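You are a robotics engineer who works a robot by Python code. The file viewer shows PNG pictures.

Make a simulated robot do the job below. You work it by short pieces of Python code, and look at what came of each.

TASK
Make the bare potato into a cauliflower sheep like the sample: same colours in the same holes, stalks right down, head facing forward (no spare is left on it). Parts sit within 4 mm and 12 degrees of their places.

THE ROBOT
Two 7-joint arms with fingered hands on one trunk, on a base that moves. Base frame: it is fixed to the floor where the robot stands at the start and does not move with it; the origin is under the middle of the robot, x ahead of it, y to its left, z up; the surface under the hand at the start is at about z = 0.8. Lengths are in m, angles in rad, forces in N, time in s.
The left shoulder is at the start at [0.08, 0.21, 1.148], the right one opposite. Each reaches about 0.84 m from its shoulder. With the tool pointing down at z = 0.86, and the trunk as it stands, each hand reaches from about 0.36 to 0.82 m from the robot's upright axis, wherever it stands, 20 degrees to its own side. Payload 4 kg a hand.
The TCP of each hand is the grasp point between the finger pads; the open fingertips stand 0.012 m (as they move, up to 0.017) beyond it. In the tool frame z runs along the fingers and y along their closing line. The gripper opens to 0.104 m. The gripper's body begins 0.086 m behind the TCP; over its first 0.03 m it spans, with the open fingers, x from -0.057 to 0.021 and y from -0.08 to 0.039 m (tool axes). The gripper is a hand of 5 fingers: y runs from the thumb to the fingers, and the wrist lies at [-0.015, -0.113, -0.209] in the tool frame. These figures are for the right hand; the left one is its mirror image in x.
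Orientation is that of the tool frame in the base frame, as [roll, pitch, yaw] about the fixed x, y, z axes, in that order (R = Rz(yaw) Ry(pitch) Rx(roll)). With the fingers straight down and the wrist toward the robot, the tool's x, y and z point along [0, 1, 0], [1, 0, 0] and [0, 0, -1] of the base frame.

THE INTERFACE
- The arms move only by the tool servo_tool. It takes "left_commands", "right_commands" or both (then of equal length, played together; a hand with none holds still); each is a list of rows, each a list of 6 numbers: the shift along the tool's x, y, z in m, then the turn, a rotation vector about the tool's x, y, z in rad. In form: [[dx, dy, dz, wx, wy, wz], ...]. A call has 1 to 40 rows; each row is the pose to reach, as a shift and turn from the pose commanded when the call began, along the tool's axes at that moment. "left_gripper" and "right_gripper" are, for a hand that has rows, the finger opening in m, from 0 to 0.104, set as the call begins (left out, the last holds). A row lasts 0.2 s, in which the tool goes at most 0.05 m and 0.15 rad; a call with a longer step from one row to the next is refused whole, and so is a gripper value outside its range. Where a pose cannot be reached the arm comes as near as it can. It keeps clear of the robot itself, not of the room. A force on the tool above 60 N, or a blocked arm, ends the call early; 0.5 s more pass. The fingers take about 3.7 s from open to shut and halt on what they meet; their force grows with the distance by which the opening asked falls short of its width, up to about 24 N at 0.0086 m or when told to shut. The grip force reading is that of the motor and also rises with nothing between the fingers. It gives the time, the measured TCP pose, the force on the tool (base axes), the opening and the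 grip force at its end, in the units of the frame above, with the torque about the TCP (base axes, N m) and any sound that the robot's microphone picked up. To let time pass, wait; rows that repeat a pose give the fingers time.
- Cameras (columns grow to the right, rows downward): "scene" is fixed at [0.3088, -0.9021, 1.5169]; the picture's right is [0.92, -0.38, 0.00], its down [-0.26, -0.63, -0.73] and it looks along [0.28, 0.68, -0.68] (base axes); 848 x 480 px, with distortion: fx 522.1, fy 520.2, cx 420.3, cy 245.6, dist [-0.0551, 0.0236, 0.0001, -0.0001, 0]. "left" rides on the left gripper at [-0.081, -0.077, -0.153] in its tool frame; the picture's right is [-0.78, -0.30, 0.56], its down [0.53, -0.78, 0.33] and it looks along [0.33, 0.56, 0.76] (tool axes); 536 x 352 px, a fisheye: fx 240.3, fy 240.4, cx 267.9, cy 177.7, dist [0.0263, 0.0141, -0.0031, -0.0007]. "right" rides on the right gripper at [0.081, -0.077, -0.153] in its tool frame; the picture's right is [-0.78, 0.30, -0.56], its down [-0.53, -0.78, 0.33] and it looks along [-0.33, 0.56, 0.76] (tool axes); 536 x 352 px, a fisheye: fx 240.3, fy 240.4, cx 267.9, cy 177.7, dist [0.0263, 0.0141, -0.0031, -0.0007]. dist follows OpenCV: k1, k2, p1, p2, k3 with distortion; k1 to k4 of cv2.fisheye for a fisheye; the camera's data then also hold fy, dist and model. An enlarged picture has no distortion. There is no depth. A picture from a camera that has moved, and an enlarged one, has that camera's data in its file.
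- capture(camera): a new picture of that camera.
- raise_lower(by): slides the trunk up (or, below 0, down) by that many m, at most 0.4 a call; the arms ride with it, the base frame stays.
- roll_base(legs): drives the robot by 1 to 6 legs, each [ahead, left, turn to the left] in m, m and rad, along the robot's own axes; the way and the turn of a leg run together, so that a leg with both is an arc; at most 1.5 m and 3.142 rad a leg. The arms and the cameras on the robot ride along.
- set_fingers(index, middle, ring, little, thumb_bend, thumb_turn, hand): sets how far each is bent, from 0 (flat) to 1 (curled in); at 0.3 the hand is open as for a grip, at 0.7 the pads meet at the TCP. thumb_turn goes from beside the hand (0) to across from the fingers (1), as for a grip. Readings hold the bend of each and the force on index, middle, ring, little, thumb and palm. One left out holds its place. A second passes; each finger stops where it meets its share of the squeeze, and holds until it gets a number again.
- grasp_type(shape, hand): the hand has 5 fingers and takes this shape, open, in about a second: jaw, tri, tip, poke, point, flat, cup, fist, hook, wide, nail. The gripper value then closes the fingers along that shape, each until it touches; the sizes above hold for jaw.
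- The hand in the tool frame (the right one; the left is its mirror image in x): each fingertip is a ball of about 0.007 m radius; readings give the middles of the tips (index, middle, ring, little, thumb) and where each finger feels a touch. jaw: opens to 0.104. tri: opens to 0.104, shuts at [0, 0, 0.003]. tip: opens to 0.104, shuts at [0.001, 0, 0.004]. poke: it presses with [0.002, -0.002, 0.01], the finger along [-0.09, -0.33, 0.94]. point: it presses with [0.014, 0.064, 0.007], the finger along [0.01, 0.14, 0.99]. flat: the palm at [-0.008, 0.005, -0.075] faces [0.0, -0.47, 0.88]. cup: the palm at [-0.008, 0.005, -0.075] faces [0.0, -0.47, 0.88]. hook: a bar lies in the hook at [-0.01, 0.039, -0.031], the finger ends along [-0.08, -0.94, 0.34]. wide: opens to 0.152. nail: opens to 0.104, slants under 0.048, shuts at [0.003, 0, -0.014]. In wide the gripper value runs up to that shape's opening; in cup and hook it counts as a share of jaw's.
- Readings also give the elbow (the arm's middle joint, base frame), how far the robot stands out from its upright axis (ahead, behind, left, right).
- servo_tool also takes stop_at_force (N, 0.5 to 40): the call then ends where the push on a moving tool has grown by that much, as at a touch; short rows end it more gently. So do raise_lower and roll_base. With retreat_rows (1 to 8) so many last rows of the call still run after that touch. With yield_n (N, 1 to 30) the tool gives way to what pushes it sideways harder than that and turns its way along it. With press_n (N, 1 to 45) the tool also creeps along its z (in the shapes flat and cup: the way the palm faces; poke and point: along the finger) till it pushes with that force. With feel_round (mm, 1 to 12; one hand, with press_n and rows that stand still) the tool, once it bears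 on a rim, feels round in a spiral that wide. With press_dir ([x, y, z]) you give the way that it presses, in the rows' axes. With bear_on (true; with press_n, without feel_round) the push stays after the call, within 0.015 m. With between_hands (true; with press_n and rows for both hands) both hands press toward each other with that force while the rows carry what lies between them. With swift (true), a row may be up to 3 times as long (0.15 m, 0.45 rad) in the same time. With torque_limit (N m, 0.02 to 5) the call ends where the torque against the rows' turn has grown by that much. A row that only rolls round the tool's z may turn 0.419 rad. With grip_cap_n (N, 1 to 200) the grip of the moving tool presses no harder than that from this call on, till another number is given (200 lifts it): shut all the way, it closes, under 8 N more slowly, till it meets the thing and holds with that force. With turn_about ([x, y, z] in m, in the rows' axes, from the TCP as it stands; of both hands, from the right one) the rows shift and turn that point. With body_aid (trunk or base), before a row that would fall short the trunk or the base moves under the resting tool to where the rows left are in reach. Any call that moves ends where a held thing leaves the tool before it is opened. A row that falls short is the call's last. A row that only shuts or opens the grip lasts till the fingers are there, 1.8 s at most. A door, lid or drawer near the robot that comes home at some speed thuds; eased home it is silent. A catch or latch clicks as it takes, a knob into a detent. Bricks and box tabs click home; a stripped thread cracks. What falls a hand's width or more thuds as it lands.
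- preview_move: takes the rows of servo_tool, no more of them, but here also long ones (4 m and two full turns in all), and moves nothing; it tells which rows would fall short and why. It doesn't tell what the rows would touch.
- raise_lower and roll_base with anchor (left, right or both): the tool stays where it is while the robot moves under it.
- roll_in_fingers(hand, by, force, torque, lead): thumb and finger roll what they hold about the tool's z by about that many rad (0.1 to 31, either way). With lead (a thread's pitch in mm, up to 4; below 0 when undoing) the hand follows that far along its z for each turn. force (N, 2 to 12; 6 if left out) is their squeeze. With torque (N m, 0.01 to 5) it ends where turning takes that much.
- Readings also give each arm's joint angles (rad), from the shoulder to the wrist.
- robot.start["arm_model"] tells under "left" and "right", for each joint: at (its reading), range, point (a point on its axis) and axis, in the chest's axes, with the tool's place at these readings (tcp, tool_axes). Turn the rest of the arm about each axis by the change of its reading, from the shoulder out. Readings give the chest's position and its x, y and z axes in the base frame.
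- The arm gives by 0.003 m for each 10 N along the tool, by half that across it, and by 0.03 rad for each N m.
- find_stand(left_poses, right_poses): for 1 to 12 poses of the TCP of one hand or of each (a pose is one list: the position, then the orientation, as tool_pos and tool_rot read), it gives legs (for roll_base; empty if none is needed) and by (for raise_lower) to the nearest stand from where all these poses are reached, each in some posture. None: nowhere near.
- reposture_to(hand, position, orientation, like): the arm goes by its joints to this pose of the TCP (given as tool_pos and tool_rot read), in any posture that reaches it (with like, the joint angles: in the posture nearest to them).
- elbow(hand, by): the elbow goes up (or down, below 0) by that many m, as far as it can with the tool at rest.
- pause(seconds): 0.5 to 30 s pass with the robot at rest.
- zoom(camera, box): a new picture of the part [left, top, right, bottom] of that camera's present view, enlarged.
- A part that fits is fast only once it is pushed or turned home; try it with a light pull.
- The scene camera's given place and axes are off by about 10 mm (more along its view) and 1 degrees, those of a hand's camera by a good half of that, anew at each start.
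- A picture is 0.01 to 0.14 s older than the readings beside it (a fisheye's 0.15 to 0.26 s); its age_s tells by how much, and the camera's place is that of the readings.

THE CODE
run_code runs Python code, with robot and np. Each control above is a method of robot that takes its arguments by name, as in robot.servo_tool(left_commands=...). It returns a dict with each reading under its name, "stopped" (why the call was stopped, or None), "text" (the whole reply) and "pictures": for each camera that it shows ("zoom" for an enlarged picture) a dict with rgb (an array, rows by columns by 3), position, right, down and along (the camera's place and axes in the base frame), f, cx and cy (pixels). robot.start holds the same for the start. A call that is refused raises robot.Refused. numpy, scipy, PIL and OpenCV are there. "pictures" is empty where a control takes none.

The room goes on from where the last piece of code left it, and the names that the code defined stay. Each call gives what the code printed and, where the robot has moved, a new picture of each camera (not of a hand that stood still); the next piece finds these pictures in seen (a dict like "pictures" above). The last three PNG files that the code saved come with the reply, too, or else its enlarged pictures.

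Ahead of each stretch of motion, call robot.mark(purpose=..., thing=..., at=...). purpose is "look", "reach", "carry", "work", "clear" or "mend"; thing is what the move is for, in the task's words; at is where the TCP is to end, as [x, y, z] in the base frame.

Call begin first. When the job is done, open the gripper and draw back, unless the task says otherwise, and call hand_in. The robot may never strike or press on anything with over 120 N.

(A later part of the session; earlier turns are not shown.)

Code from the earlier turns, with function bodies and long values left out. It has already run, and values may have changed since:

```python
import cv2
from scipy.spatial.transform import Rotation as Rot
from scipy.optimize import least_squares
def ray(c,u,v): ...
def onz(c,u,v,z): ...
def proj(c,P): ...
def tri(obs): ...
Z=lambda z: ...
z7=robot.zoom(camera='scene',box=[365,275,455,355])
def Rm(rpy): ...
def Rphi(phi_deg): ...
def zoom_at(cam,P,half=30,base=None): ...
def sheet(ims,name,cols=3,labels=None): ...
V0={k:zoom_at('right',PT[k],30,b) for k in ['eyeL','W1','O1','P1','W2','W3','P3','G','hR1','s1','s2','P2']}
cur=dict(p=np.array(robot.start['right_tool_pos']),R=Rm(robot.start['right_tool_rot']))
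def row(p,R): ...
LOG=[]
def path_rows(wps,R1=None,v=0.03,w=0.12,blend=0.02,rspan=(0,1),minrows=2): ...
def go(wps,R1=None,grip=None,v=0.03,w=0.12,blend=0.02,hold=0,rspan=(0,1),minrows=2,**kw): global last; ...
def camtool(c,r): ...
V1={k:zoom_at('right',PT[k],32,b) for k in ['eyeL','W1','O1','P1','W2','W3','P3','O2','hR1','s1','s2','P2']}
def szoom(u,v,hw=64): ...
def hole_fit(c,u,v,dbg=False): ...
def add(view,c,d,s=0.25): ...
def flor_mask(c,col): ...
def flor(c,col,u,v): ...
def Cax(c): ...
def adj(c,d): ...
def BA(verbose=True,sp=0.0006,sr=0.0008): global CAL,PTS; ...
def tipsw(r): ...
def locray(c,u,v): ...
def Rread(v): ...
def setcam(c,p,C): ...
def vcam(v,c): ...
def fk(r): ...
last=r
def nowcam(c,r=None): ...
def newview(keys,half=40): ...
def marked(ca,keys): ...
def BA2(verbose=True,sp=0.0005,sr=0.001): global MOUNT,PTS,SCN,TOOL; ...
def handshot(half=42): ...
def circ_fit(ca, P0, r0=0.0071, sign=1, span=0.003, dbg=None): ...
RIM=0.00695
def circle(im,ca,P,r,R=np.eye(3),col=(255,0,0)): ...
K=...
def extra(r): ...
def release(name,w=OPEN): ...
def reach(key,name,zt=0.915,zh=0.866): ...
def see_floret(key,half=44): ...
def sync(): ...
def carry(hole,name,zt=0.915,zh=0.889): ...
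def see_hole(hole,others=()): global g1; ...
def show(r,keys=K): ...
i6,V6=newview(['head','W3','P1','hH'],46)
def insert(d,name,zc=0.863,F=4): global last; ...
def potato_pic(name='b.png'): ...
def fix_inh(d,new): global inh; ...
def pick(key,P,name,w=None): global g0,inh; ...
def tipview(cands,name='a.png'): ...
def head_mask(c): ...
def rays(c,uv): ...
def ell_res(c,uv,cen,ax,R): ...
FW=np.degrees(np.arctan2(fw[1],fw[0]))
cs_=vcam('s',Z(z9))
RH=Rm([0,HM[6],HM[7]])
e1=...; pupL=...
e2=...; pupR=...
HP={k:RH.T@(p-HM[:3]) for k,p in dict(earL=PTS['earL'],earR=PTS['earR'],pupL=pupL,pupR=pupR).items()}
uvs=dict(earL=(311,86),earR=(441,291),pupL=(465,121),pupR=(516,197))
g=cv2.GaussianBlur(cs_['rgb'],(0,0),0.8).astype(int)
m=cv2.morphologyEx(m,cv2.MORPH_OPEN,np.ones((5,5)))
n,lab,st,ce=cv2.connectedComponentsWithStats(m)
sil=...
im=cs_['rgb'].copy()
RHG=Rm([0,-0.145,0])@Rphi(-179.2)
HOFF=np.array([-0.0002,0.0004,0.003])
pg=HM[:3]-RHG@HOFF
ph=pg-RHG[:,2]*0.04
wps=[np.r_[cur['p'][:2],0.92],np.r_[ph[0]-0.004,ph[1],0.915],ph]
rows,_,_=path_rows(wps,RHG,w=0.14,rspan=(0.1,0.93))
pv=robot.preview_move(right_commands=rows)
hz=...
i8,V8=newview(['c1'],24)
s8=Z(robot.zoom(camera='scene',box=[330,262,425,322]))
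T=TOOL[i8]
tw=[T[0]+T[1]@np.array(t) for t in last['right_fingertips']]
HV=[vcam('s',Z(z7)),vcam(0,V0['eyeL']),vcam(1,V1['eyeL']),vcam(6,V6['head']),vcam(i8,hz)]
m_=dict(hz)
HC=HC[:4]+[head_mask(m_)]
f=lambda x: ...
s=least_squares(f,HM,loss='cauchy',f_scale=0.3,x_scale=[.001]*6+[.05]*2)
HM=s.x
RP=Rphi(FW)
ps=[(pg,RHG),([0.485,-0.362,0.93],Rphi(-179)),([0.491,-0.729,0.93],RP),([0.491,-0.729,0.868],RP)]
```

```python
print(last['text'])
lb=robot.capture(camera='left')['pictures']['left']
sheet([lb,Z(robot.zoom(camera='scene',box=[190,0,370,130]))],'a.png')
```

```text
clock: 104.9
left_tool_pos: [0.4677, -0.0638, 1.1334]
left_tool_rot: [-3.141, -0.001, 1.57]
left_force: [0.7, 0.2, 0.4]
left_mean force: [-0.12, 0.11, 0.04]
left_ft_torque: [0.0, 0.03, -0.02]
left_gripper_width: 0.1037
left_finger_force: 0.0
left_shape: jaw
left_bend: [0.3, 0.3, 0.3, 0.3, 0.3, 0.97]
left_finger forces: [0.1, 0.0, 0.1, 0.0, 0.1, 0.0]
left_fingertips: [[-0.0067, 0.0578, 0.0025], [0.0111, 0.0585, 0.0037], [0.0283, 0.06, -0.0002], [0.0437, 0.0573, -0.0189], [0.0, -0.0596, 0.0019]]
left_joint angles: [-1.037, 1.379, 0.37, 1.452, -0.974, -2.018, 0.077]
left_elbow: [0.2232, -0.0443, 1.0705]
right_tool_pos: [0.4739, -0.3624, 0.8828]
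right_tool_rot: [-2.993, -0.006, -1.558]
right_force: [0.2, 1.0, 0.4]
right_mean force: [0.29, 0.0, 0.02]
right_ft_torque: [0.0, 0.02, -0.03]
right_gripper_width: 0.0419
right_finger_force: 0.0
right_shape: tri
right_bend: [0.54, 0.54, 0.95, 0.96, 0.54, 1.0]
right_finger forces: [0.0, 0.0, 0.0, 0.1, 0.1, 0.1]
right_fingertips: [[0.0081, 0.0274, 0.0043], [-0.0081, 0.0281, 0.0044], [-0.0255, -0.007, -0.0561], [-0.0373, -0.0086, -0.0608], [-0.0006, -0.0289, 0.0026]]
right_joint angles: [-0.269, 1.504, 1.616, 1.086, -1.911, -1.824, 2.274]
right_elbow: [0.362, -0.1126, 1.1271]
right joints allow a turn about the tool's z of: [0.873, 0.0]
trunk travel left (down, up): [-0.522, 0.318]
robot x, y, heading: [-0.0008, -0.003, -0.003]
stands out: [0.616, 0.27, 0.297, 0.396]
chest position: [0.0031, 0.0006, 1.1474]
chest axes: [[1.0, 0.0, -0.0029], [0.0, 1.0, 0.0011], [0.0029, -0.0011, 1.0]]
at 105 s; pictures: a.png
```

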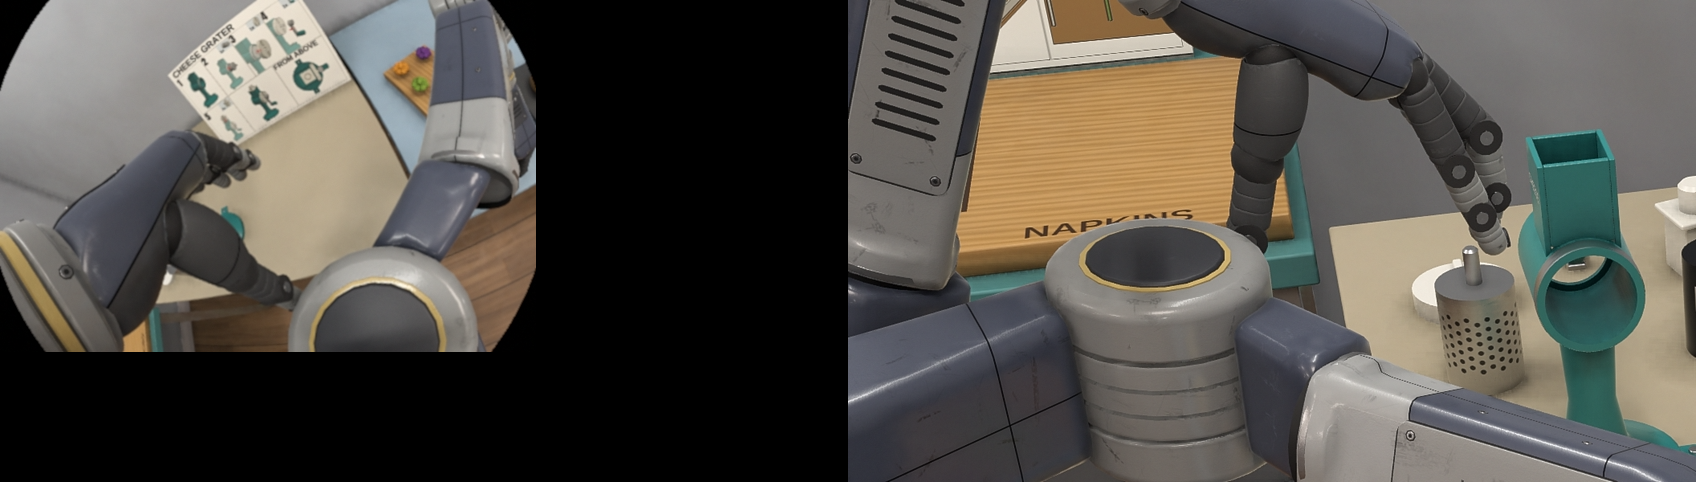

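```python
hin=T[1].T@(HM[:3]-T[0]);HOFF=np.array([-0.0001,0.0006,0.0032])
dt=cur['R'].T@T[1]@(hin-HOFF);print(dt)
us=[0.04,0.14,0.32,0.55,0.77,0.93,1.0];ul=[0.12,0.32,0.55,0.75,0.9,0.98,1.0]
rr=[[float(dt[0]*min(1,2*u)),float(dt[1]*min(1,2*u)),float(dt[2]*u),0,0,0] for u in us];ll=[[0.14*u,0.03*u,0,0,0,0] for u in ul]
pv=robot.preview_move(right_commands=rr,left_commands=ll);print(pv['text'])
if pv['text'].startswith('every row'):
    pg=cur['p']+cur['R']@dt
    robot.mark(purpose='reach',thing='head',at=pg.tolist())
    r=robot.servo_tool(right_commands=rr+[rr[-1]],left_commands=ll+[ll[-1]],right_gripper=0.056);last=r;LOG.append(r);cur['p']=pg
    show(r,K+('right_elbow','right_fingertips','left_tool_pos'));extra(r)
    h0=handshot(46)
    sheet([marked(nowcam(h0),['earL','earR','pupL','pupR']),Z(robot.zoom(camera='scene',box=[340,268,435,328]))],'a.png')
```

```text
[-0.0006 -0.0011  0.0403]
every row is in reach
left fingertips at the last pose, as now bent (base frame): [[0.554, 0.071, 1.13], [0.555, 0.088, 1.13], [0.556, 0.105, 1.134], [0.553, 0.12, 1.153], [0.437, 0.077, 1.132]]
right fingertips at the last pose, as now bent (base frame): [[0.457, -0.371, 0.834], [0.455, -0.355, 0.834], [0.481, -0.337, 0.898], [0.481, -0.325, 0.904], [0.512, -0.361, 0.843]]
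stopped: None t 107.7
   tool_pos [0.4837, -0.3619, 0.8423] | tool_rot [-2.993, -0.006, -1.556] | force [0.5, 0.2, 0.5] | mean force None | ft_torque [-0.03, 0.03, 0.0] | gripper_width 0.0556 | finger forces [0.0, 0.0, 0.0, 0.0, 0.1, 0.0] | elbow [0.3653, -0.1198, 1.1058] | fingertips [[0.0074, 0.0349, 0.0037], [-0.0086, 0.0351, 0.0043], [-0.0255, -0.007, -0.0561], [-0.0373, -0.0086, -0.0608], [-0.0003, -0.0354, 0.0028]] | ool_pos [0.4981, 0.0768, 1.1353]
['clock: 107.7', "left joints allow a turn about the tool's z of: [0.524, -1.396]"]
at 108 s; pictures: scene, right, left, a.png
```

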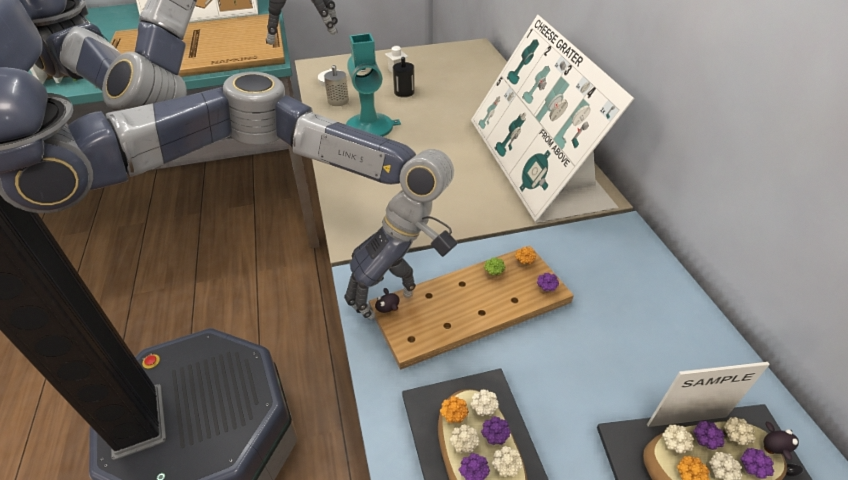

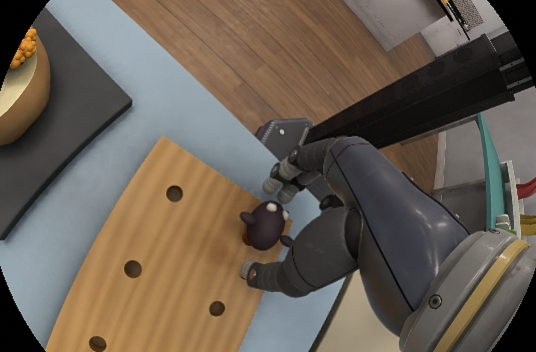

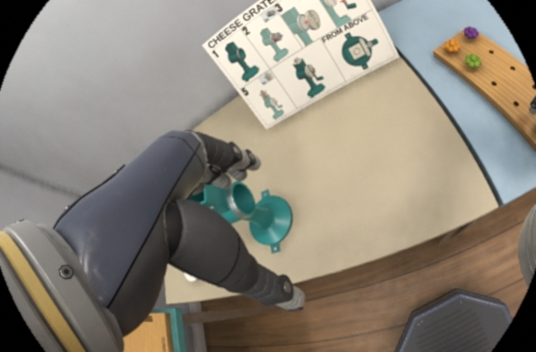

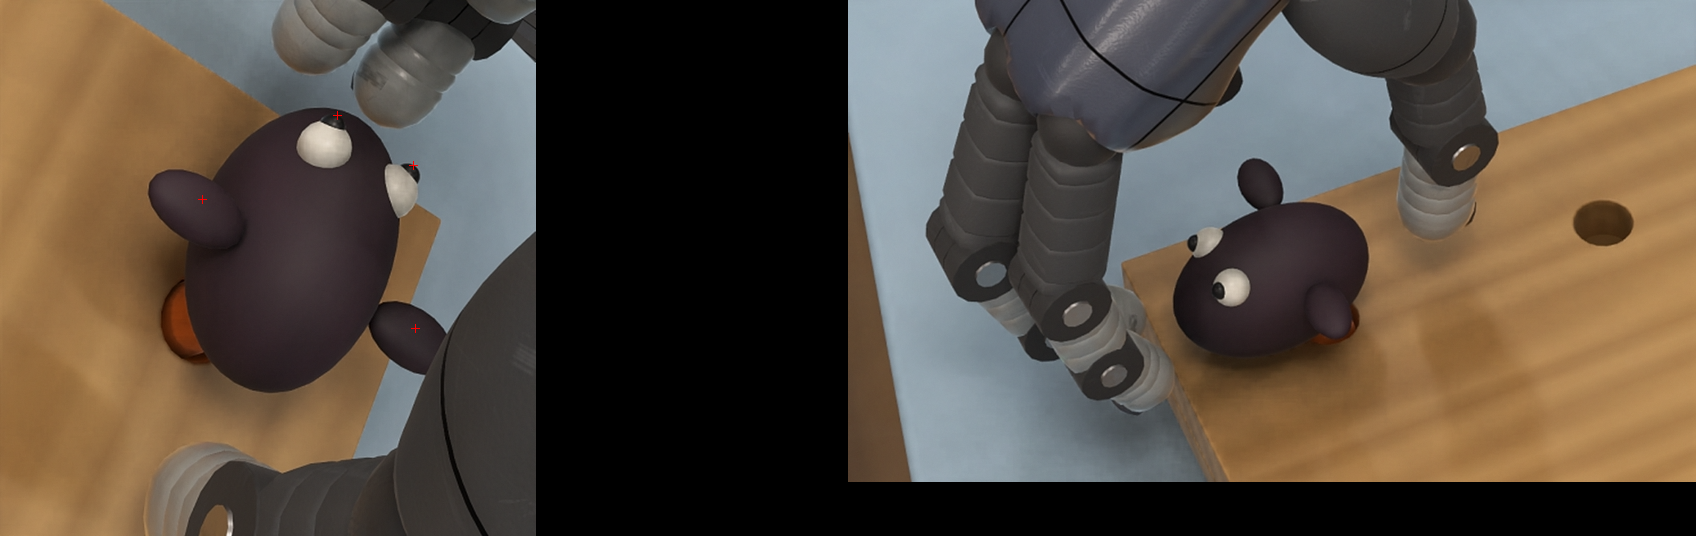

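```python
RH=Rm([0,HM[6],HM[7]]);HP={k:RH.T@(PTS[k]-HM[:3]) for k in ('earL','earR','pupL','pupR')};print(HP)
RT0=Rphi(180).T   # head axes in the tool frame, ideal grip
def head_pose(z,uvs,z0,sz=0.001,ca=None,R0=None,c0=None):
    ca=setcam(z,*MOUNT) if ca is None else ca;R0=RT0 if R0 is None else R0
    x=np.r_[[0,0,z0] if c0 is None else c0,0,0,0]
    from scipy.ndimage import map_coordinates
    G=cv2.GaussianBlur(z['rgb'].astype(np.float32),(0,0),0.8)
    def feat(x):
        R=Rot.from_rotvec(x[3:]).as_matrix()@R0
        return np.concatenate([(proj(ca,x[:3]+R@HP[k])-uvs[k])/2.5 for k in uvs]+[[(x[2]-z0)/sz],x[3:]/0.3])
    x=least_squares(feat,x,x_scale=[.001]*3+[.05]*3).x
    for span in (12,5):
        R=Rot.from_rotvec(x[3:]).as_matrix()@R0;o=(R.T@(ca['position']-x[:3]))/HM[3:6];L=np.linalg.norm(o);n=o/L
        a=np.cross(n,[1,0,0.]);a/=np.linalg.norm(a);b_=np.cross(n,a);cen=proj(ca,x[:3]);sil=[]
        for t in np.linspace(0,2*np.pi,90,endpoint=False):
            q=proj(ca,x[:3]+R@(HM[3:6]*(n/L+np.sqrt(1-1/L**2)*(a*np.cos(t)+b_*np.sin(t)))));u=(q-cen)/np.linalg.norm(q-cen)
            S=q+np.arange(-span,span+.1,0.5)[:,None]*u;I=np.stack([map_coordinates(G[...,j],[S[:,1],S[:,0]],order=1,mode='nearest') for j in range(3)],1)
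            gr=np.linalg.norm(I[2:]-I[:-2],axis=1);j=np.argmax(gr)
            if gr[j]>6: sil.append(S[j+1])
        sil=np.array(sil)
        f=lambda x:np.r_[feat(x),ell_res(ca,sil,x[:3],HM[3:6]+0.0001,Rot.from_rotvec(x[3:]).as_matrix()@R0)/0.25]
        x=least_squares(f,x,loss='cauchy',x_scale=[.001]*3+[.05]*3).x
    R=Rot.from_rotvec(x[3:]).as_matrix()@R0
    print('head at',x[:3],'rot deg',np.degrees(x[3:]),'feat res',feat(x)[:-4]*2.5)
    im=marked(ca,[x[:3]+R@HP[k] for k in HP])
    for p in sil: cv2.circle(im,tuple(int(round(t)) for t in p),1,(0,255,0),-1)
    return x[:3],R,im
hc,hR,im0=head_pose(h0,dict(pupL=(334,124),pupR=(409,174),earL=(196,210),earR=(412,338)),0.003)
ca=setcam(h0,*MOUNT);circle(im0,ca,hc+hR@[0.008,0,-0.021],0.0053,hR,(0,255,255))
sh=hc-HOFF;sh[2]=0;print('shift',sh)
if np.abs(sh).max()<0.004:
    p=cur['p']+cur['R']@sh
    r=go([p],grip=0.0,grip_cap_n=10,minrows=1,hold=4);show(r,K+('right_fingertips','right_touch'));extra(r)
h1=handshot(46)
sheet([im0,h1,Z(robot.zoom(camera='scene',box=[340,268,435,328]))['rgb'][:,60:700]],'a.png')
```

```text
{'earL': array([ 0.0065, -0.0192,  0.0072]), 'earR': array([0.0065, 0.0189, 0.0069]), 'pupL': array([-0.0124, -0.0072,  0.013 ]), 'pupR': array([-0.0123,  0.0071,  0.0131])}
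head at [0.0015 0.0004 0.0005] rot deg [ 0.0273  0.7048 -0.2136] feat res [-0.3595 -1.4761  1.6108 -0.5469  0.3468 -2.0092 -0.7042  1.6121]
shift [ 0.0016 -0.0002  0.    ]
stopped: None t 109.2
   tool_pos [0.483, -0.3641, 0.8431] | tool_rot [-2.993, -0.003, -1.556] | force [-0.6, 0.2, 0.2] | mean force [-0.24, 0.18, -0.03] | ft_torque [0.04, 0.02, -0.01] | gripper_width 0.036 | finger forces [2.2, 2.8, 0.0, 0.0, 5.3, 0.0] | fingertips [[0.0087, 0.0239, 0.0038], [-0.0092, 0.0244, 0.0035], [-0.0256, -0.0067, -0.0588], [-0.0362, -0.0084, -0.0653], [0.0001, -0.026, 0.0029]] | touch [[0.007, 0.0188, 0.0027], [-0.006, 0.021, 0.0053], None, None, [0.0001, -0.0204, 0.0021]]
['clock: 109.2']
at 109 s; pictures: scene, right, a.png
```

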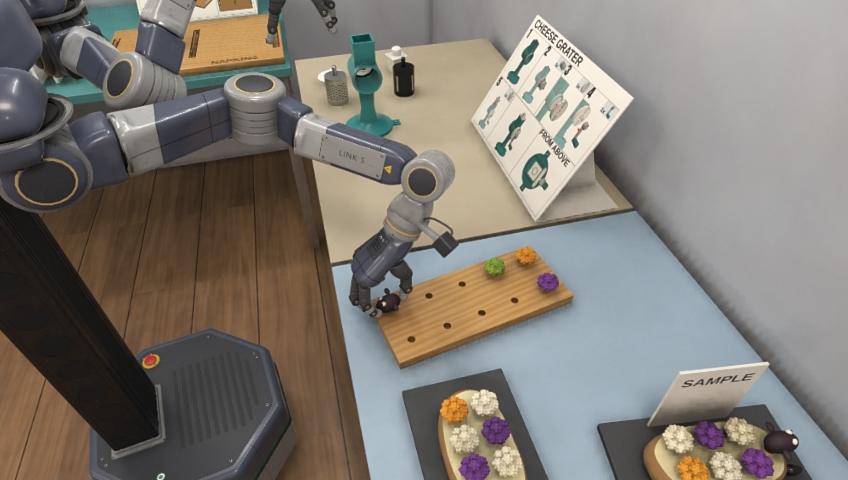

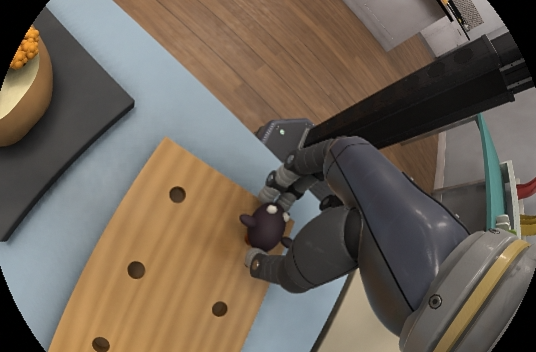

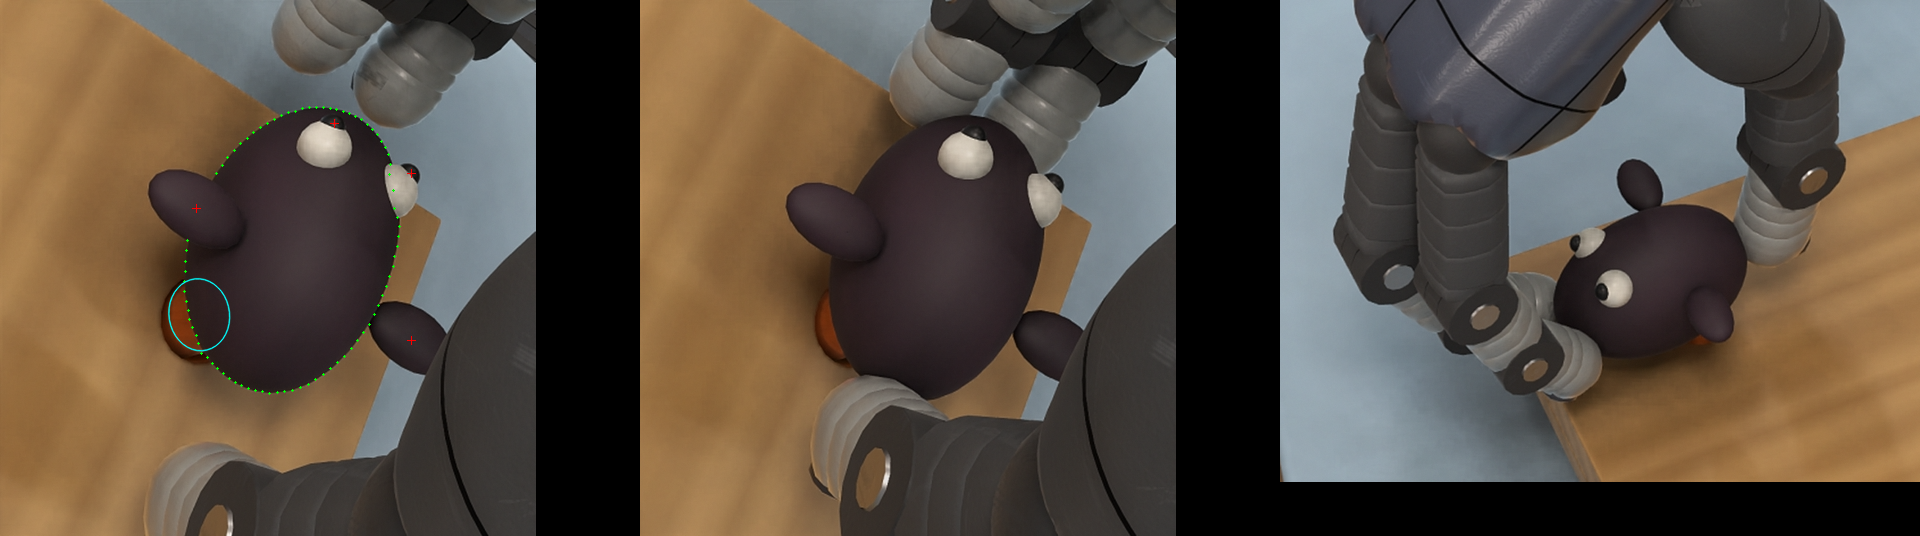

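```python
sync();RP=Rphi(FW)
tip_t=np.array([-0.001,-0.008,0.035])
tgt=np.r_[(PTS['hH']-RP@tip_t)[:2],0.902]
wps=[cur['p']-cur['R'][:,2]*0.085,np.r_[tgt[:2],0.935],tgt]
rows,_,_=path_rows(wps,RP,v=0.025,rspan=(0.08,0.9));pv=robot.preview_move(right_commands=rows);print(len(rows),pv['text'])
if pv['text'].startswith('every row'):
    robot.mark(purpose='carry',thing='head',at=[tgt[0],tgt[1],0.87])
    r=go(wps,RP,v=0.025,rspan=(0.08,0.9),hold=2);show(r,K+('right_fingertips','right_joint angles'));extra(r)
    h2=handshot(46);b=robot.capture(camera='right')['pictures']['right']
    tz=zoom_at('right',np.array([0,-0.008,0.038]),24,setcam(b,*MOUNT))
    sheet([h1,h2,marked(nowcam(tz),['hH'])],'a.png')
```

```text
25 every row is in reach
right fingertips at the last pose, as now bent (base frame): [[0.497, -0.754, 0.898], [0.479, -0.753, 0.898], [0.468, -0.718, 0.961], [0.457, -0.715, 0.967], [0.496, -0.704, 0.899]]
stopped: None t 114.9
   tool_pos [0.4924, -0.7298, 0.9022] | tool_rot [3.139, -0.003, -0.167] | force [-0.2, 0.2, -1.5] | mean force [-0.15, 0.2, -0.4] | ft_torque [-0.02, -0.03, -0.01] | gripper_width 0.036 | finger forces [3.4, 3.3, 0.0, 0.0, 6.4, 0.0] | fingertips [[0.0088, 0.0229, 0.0045], [-0.0074, 0.025, 0.0038], [-0.0252, -0.0041, -0.0669], [-0.0369, -0.0049, -0.0706], [0.0011, -0.0256, 0.0026]] | joint angles [0.557, 1.508, 1.541, 0.431, -2.004, -1.068, 0.888]
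['clock: 114.9']
at 115 s; pictures: scene, right, a.png
```

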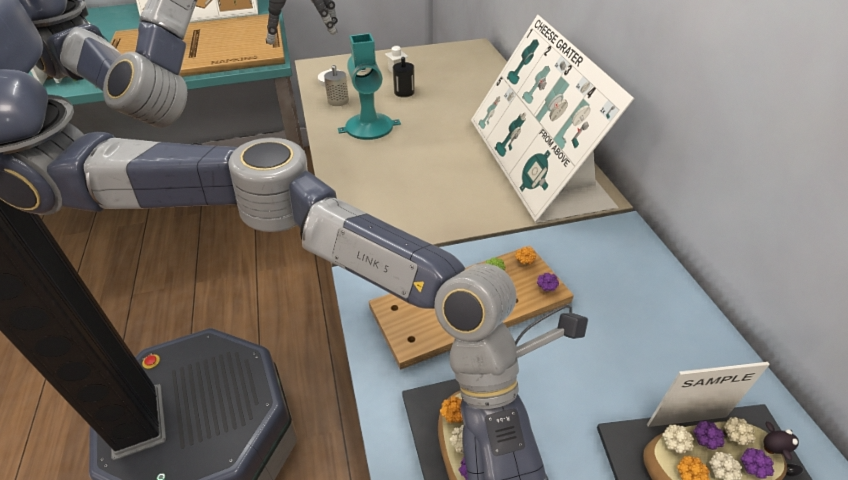

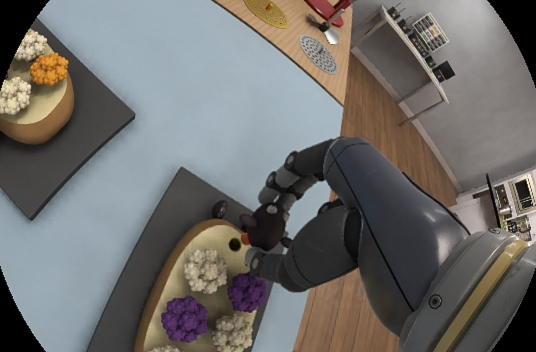

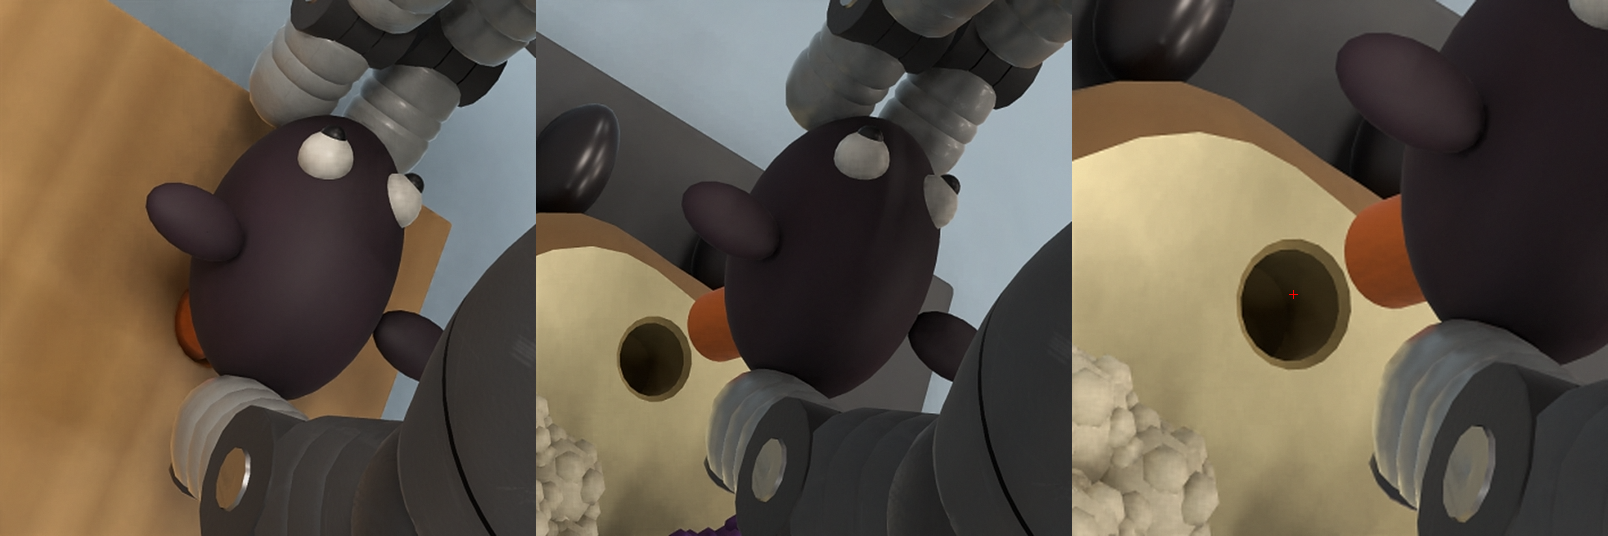

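```python
sg=vcam('s',Z(robot.zoom(camera='scene',box=[340,268,435,328])));rg=LOG[-2]
Tg=(np.array(rg['right_tool_pos']),Rm(rg['right_tool_rot']));print(Tg[0])
uh=dict(pupL=(335,135),pupR=(413,184),earL=(195,222),earR=(415,347));us_=dict(pupL=(382,292),pupR=(355,243),earL=(491,315),earR=(420,185))
ch=setcam(h1,*MOUNT)
def f(x):
    R=Rot.from_rotvec(x[3:6]).as_matrix()@RT0;W=lambda p:Tg[0]+x[6:9]+Tg[1]@np.array(p)
    return np.concatenate([(proj(ch,x[:3]+R@HP[k])-uh[k])/2 for k in uh]+[(proj(sg,W(x[:3]+R@HP[k]))-us_[k])/1.5 for k in us_]+
      [(proj(sg,W(rg['right_fingertips'][4]))-(550,231))/4,(proj(sg,W(rg['right_fingertips'][0]))-(348,365))/4,(proj(ch,Tg[1].T@(PTS['c4']-Tg[0]-x[6:9]))-(451,224))/2,x[6:9]/0.001])
s=least_squares(f,np.zeros(9),x_scale=[.001]*3+[.05]*3+[.001]*3);x=s.x;print('head',x[:3],np.degrees(x[3:6]),'tool off',x[6:],s.cost)
hc=x[:3];hR=Rot.from_rotvec(x[3:6]).as_matrix()@RT0
# stalk tip from its outline
ct=setcam(tz,*MOUNT);hsv=cv2.cvtColor(cv2.GaussianBlur(tz['rgb'],(0,0),0.7),cv2.COLOR_RGB2HSV).astype(int)
m=((hsv[...,0]<16)&(hsv[...,1]>150)&(hsv[...,2]>60)).astype(np.uint8);m[:190]=0;m[320:]=0;m[:,:260]=0;m[:,370:]=0
cn=max(cv2.findContours(m,cv2.RETR_EXTERNAL,cv2.CHAIN_APPROX_NONE)[0],key=len)[:,0,:].astype(float)
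arc=cn[(cn[:,0]<296+0.3*(cn[:,1]-205))]
def g(y):
    c=hc+hR@[y[0],0,-y[1]];n=hR[:,2];D=rays(ct,arc);t=((c-ct['position'])@n)/(D@n)
    return (np.linalg.norm(ct['position']+D*t[:,None]-c,axis=1)-y[2])*1000
s=least_squares(g,[0.008,0.032,0.0053],x_scale=0.001,loss='soft_l1',f_scale=0.1);y=s.x;print('stalk',y,np.abs(g(y)).mean())
tip_t=hc+hR@[y[0],0,-y[1]];print('tip in tool',tip_t)
Hh,q=circ_fit(nowcam(tz),PTS['hH'],r0=RIM);print(Hh-PTS['hH'],q)
Tn=(np.array(last['right_tool_pos']),Rm(last['right_tool_rot']))
print('tip to hole',Hh-(Tn[0]+Tn[1]@tip_t));Rw=Tn[1]@hR;print('head up',Rw[:,2],'facing',np.degrees(np.arctan2(-Rw[1,0],-Rw[0,0])))
im=tz['rgb'].copy();circle(im,ct,tip_t,y[2],hR,(0,255,255));circle(im,nowcam(tz),Hh,RIM,col=(0,0,255))
for k in ('hR1','hL1','hR2','hL2','hR3','hL3'): PTS['f'+k[1:]]=PTS[k]+[0,0,0.015]
i9,V9=newview(['fL3','fL2'],42)
sheet([im]+[marked(nowcam(c),[k for k in PTS if k[0]=='f']) for c in V9.values()],'a.png')
```

```text
[ 0.483  -0.3641  0.8431]
head [-0.0012  0.0009  0.0029] [-3.3442 -2.2973 -0.5446] tool off [-0.0001 -0.0002 -0.0004] 1.4060824738741677
stalk [0.0083 0.0314 0.0055] 0.028089692294088746
tip in tool [-0.0025 -0.0055  0.0348]
[-0.0004  0.0009  0.    ] 1.0
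tip to hole [ 0.0011  0.0035 -0.019 ]
head up [0.0464 0.0541 0.9975] facing -98.96659773338195
view 9 [ 0.0816 -0.0776 -0.1528]
at 115 s; pictures: a.png
```

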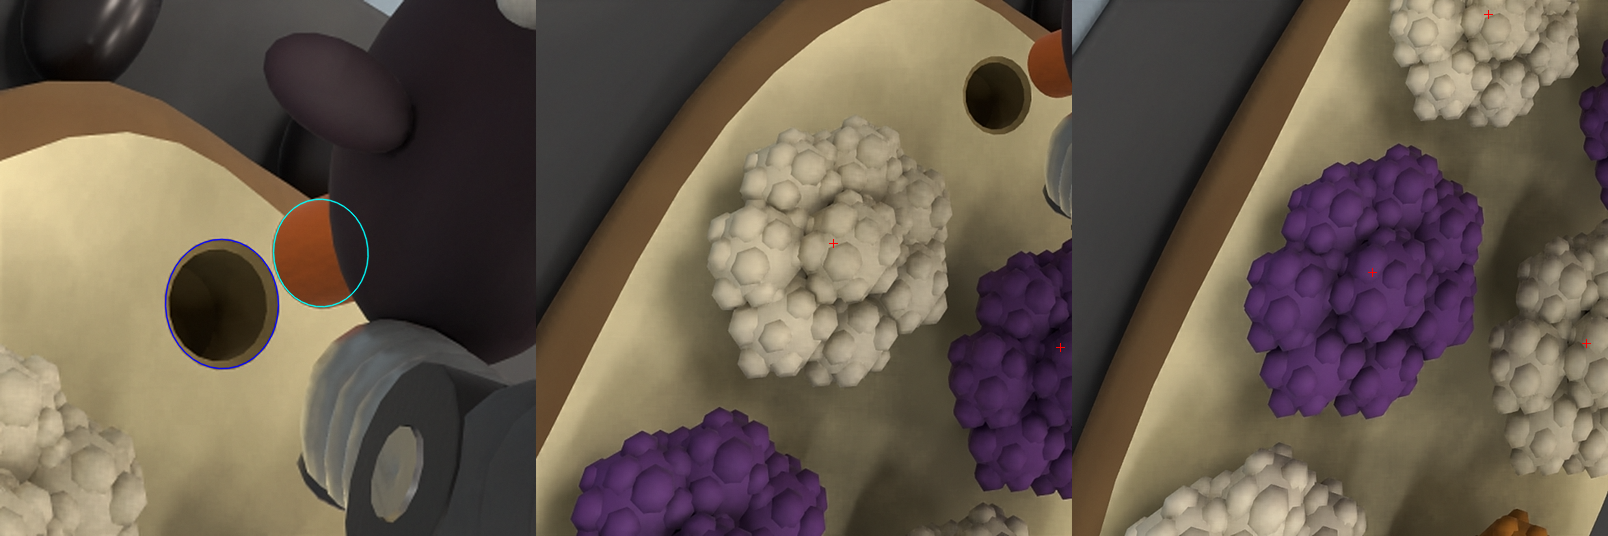

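```python
Rdes=Rm([0,0,np.radians(FW+180)])@hR.T       # read orientation wanted
Rcmd=Rdes@Tn[1].T@cur['R'];sync()
p1=Hh+[0,0,0.003]-Rdes@tip_t;p2=p1-[0,0,0.021]
pv=robot.preview_move(right_commands=[row(p1,Rcmd),row(p2,Rcmd)]);print(p1,pv['text'])
if pv['text'].startswith('every row'):
    r=go([p1],Rcmd,v=0.007,hold=2);show(r,K+('right_joint angles',));extra(r)
    b=robot.capture(camera='right')['pictures']['right'];tz2=zoom_at('right',np.array([0,-0.008,0.038]),24,setcam(b,*MOUNT))
    Hh,q=circ_fit(nowcam(tz2),PTS['hH'],r0=RIM);print(Hh-PTS['hH'],q)
    Tn=(np.array(last['right_tool_pos']),Rm(last['right_tool_rot']));d=Hh-(Tn[0]+Tn[1]@tip_t)
    Rw=Tn[1]@hR;print('tip to hole',d,'head up',Rw[:,2],'facing',np.degrees(np.arctan2(-Rw[1,0],-Rw[0,0])))
    im=tz2['rgb'].copy();circle(im,setcam(tz2,*MOUNT),tip_t,y[2],hR,(0,255,255));circle(im,nowcam(tz2),Hh,RIM,col=(0,0,255));sheet([im,handshot(56)],'a.png')
```

```text
[ 0.4919 -0.7282  0.8859] every row is in reach
right fingertips at the last pose, as now bent (base frame): [[0.496, -0.752, 0.86], [0.479, -0.751, 0.859], [0.464, -0.723, 0.93], [0.452, -0.72, 0.935], [0.497, -0.702, 0.863]]
stopped: None t 116.2
   tool_pos [0.4911, -0.7283, 0.8852] | tool_rot [-3.086, -0.039, -0.169] | force [-0.1, -0.1, -0.7] | mean force [-0.06, -0.11, -0.48] | ft_torque [0.02, -0.02, 0.01] | gripper_width 0.036 | finger forces [3.3, 3.3, 0.1, 0.1, 6.5, 0.1] | joint angles [0.581, 1.496, 1.576, 0.431, -1.953, -1.051, 0.864]
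['clock: 116.2']
[-0.0015  0.0008  0.    ] 0.45555555555555555
tip to hole [-0.0003  0.0001 -0.0023] head up [0.0013 0.0028 1.    ] facing -99.07806592731937
at 116 s; pictures: scene, right, a.png
```

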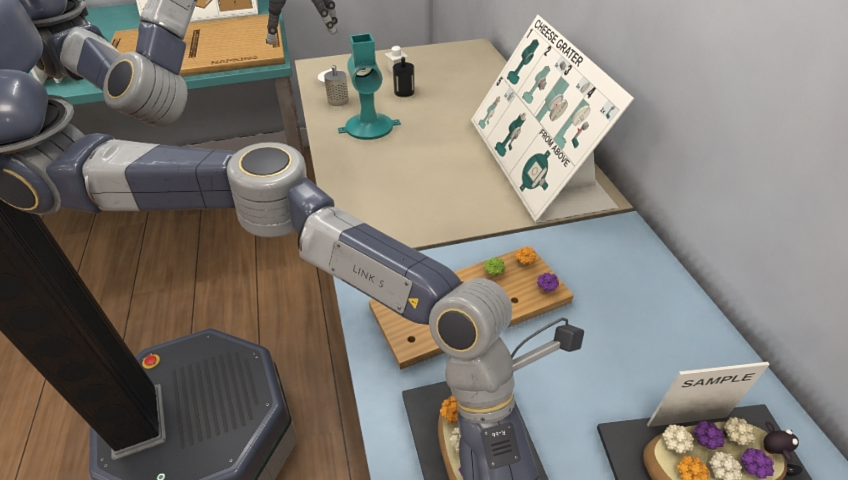

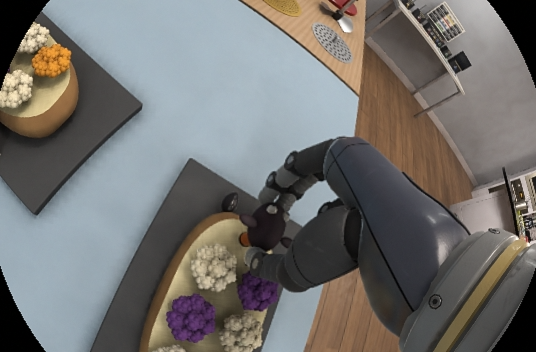

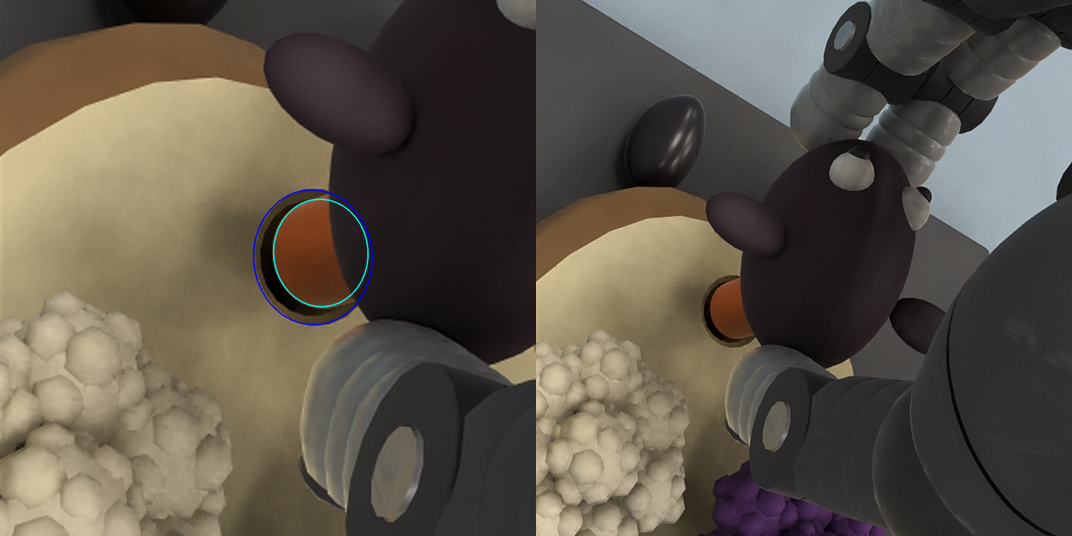

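```python
sync();robot.mark(purpose='work',thing='head',at=[0.491,-0.728,0.869])
rows=[[float(t) for t in cur['R'].T@np.array([d[0],d[1],-z])]+[0,0,0] for z in (0.002,0.005,0.008,0.011,0.0135,0.0155,0.017,0.0185,0.020,0.021,0.021)]
r=robot.servo_tool(right_commands=rows,stop_at_force=4);last=r;LOG.append(r);sync();show(r,K+('right_touch',));extra(r)
Tn=(np.array(last['right_tool_pos']),Rm(last['right_tool_rot']));print('tip depth',PTS['hH'][2]-(Tn[0]+Tn[1]@tip_t)[2])
h3=handshot(46);sheet([h2,marked(nowcam(h3),['hH'])],'a.png')
```

```text
stopped: stopped in row 10 (right hand): the force on the tool changed by as much as was asked; the commanded pose now lies on the row's line, as far along as the tool got t 118.8
   tool_pos [0.4909, -0.7275, 0.8679] | tool_rot [-3.086, -0.039, -0.169] | force [-0.5, -1.3, 1.3] | mean force None | ft_torque [-0.01, 0.02, 0.0] | gripper_width 0.0338 | finger forces [4.9, 4.5, 0.0, 0.0, 8.1, 0.0] | touch [[0.0077, 0.0194, 0.004], [-0.0059, 0.0194, 0.0033], None, None, [-0.0007, -0.02, 0.0025]]
['clock: 118.8', "stopped in row 10 (right hand): the force on the tool changed by as much as was asked; the commanded pose now lies on the row's line, as far along as the tool got"]
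tip depth 0.015018472347593792
at 119 s; pictures: scene, right, a.png
```

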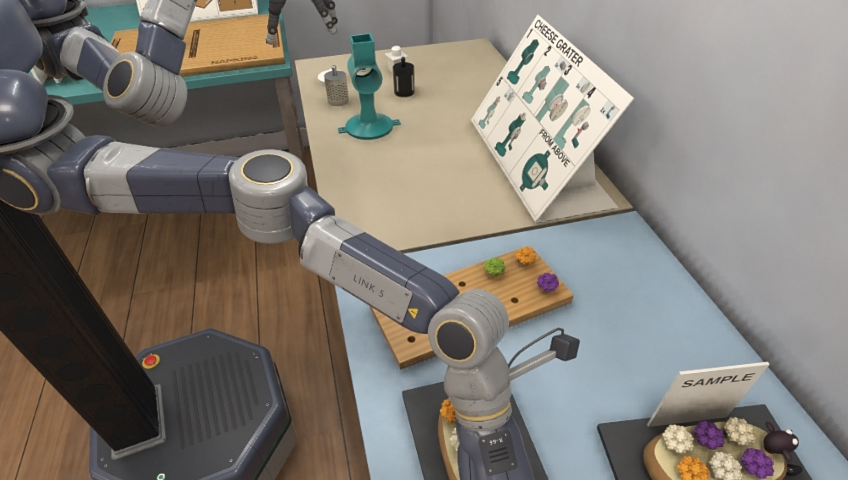

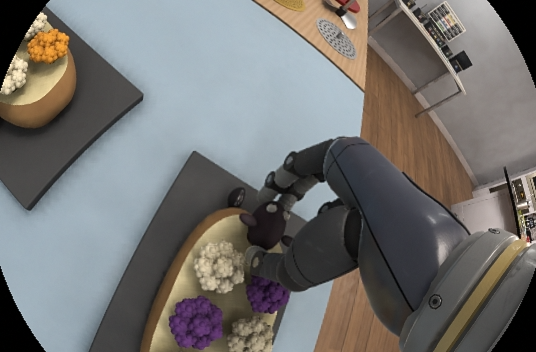

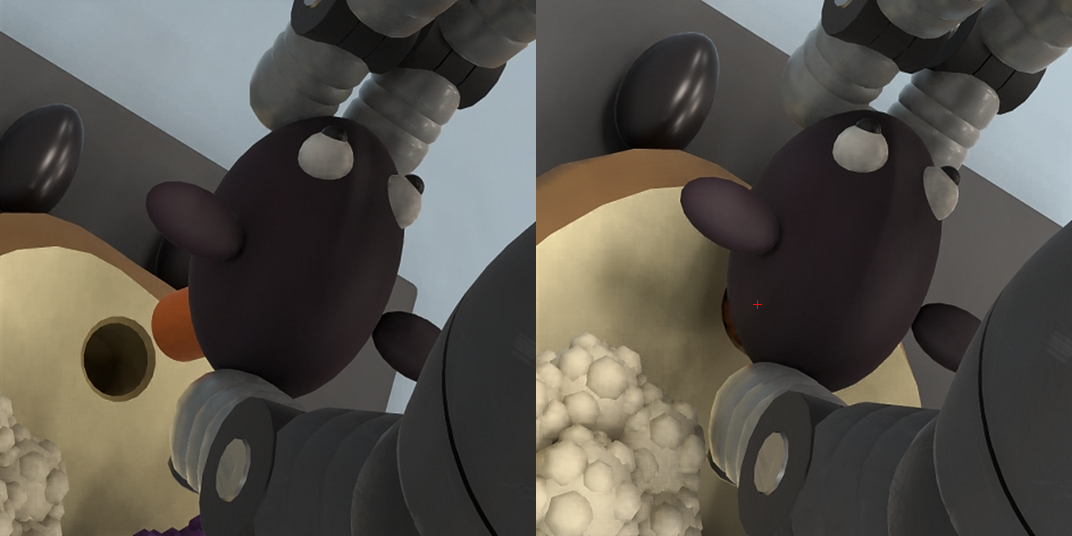

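```python
pe=[0.42,-0.60,0.99]
robot.mark(purpose='clear',thing='head',at=pe)
r=go([cur['p']+np.r_[cur['R'][:2,1],0]*0.0008],grip=0.043,minrows=3);show(r,K);extra(r)
if max(r['right_finger forces'])<0.6:
    wps=[np.r_[cur['p'][:2],0.93],pe]
    rows,_,_=path_rows(wps,RP,v=0.025,rspan=(0.25,1));pv=robot.preview_move(right_commands=rows);print(pv['text'])
    if pv['text'].startswith('every row'):
        r=go(wps,RP,v=0.025,rspan=(0.25,1),hold=2);show(r,K);extra(r)
        PTS['hd']=PTS['hH']+[-0.0013,-0.008,0.0175]
        i10,V10=newview(['hd','fL3','fR3','fL2','fR2','fL1','fR1'],30)
        sheet([marked(nowcam(c),[k for k in PTS if k[0]=='f']) for c in V10.values()],'a.png',labels=list(V10))
        fin=potato_pic()
```

```text
stopped: None t 121.1
   tool_pos [0.49, -0.7288, 0.8686] | tool_rot [-3.086, -0.039, -0.169] | force [0.3, -1.2, 0.3] | mean force None | ft_torque [-0.02, 0.01, 0.01] | gripper_width 0.043 | finger forces [0.0, 0.0, 0.0, 0.1, 0.0, 0.1]
['clock: 121.1']
every row is in reach
right fingertips at the last pose, as now bent (base frame): [[0.423, -0.629, 0.986], [0.407, -0.627, 0.985], [0.396, -0.588, 1.044], [0.385, -0.585, 1.051], [0.425, -0.57, 0.986]]
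stopped: None t 124.0
   tool_pos [0.4211, -0.5976, 0.9906] | tool_rot [-3.141, -0.006, -0.166] | force [0.1, 0.1, 0.2] | mean force [-0.28, 0.42, 0.24] | ft_torque [-0.04, -0.02, -0.01] | gripper_width 0.043 | finger forces [0.0, 0.1, 0.0, 0.0, 0.1, 0.0]
['clock: 124.0']
view 10 [ 0.081  -0.077  -0.1527]
at 124 s; pictures: scene, right, a.png, b.png
```

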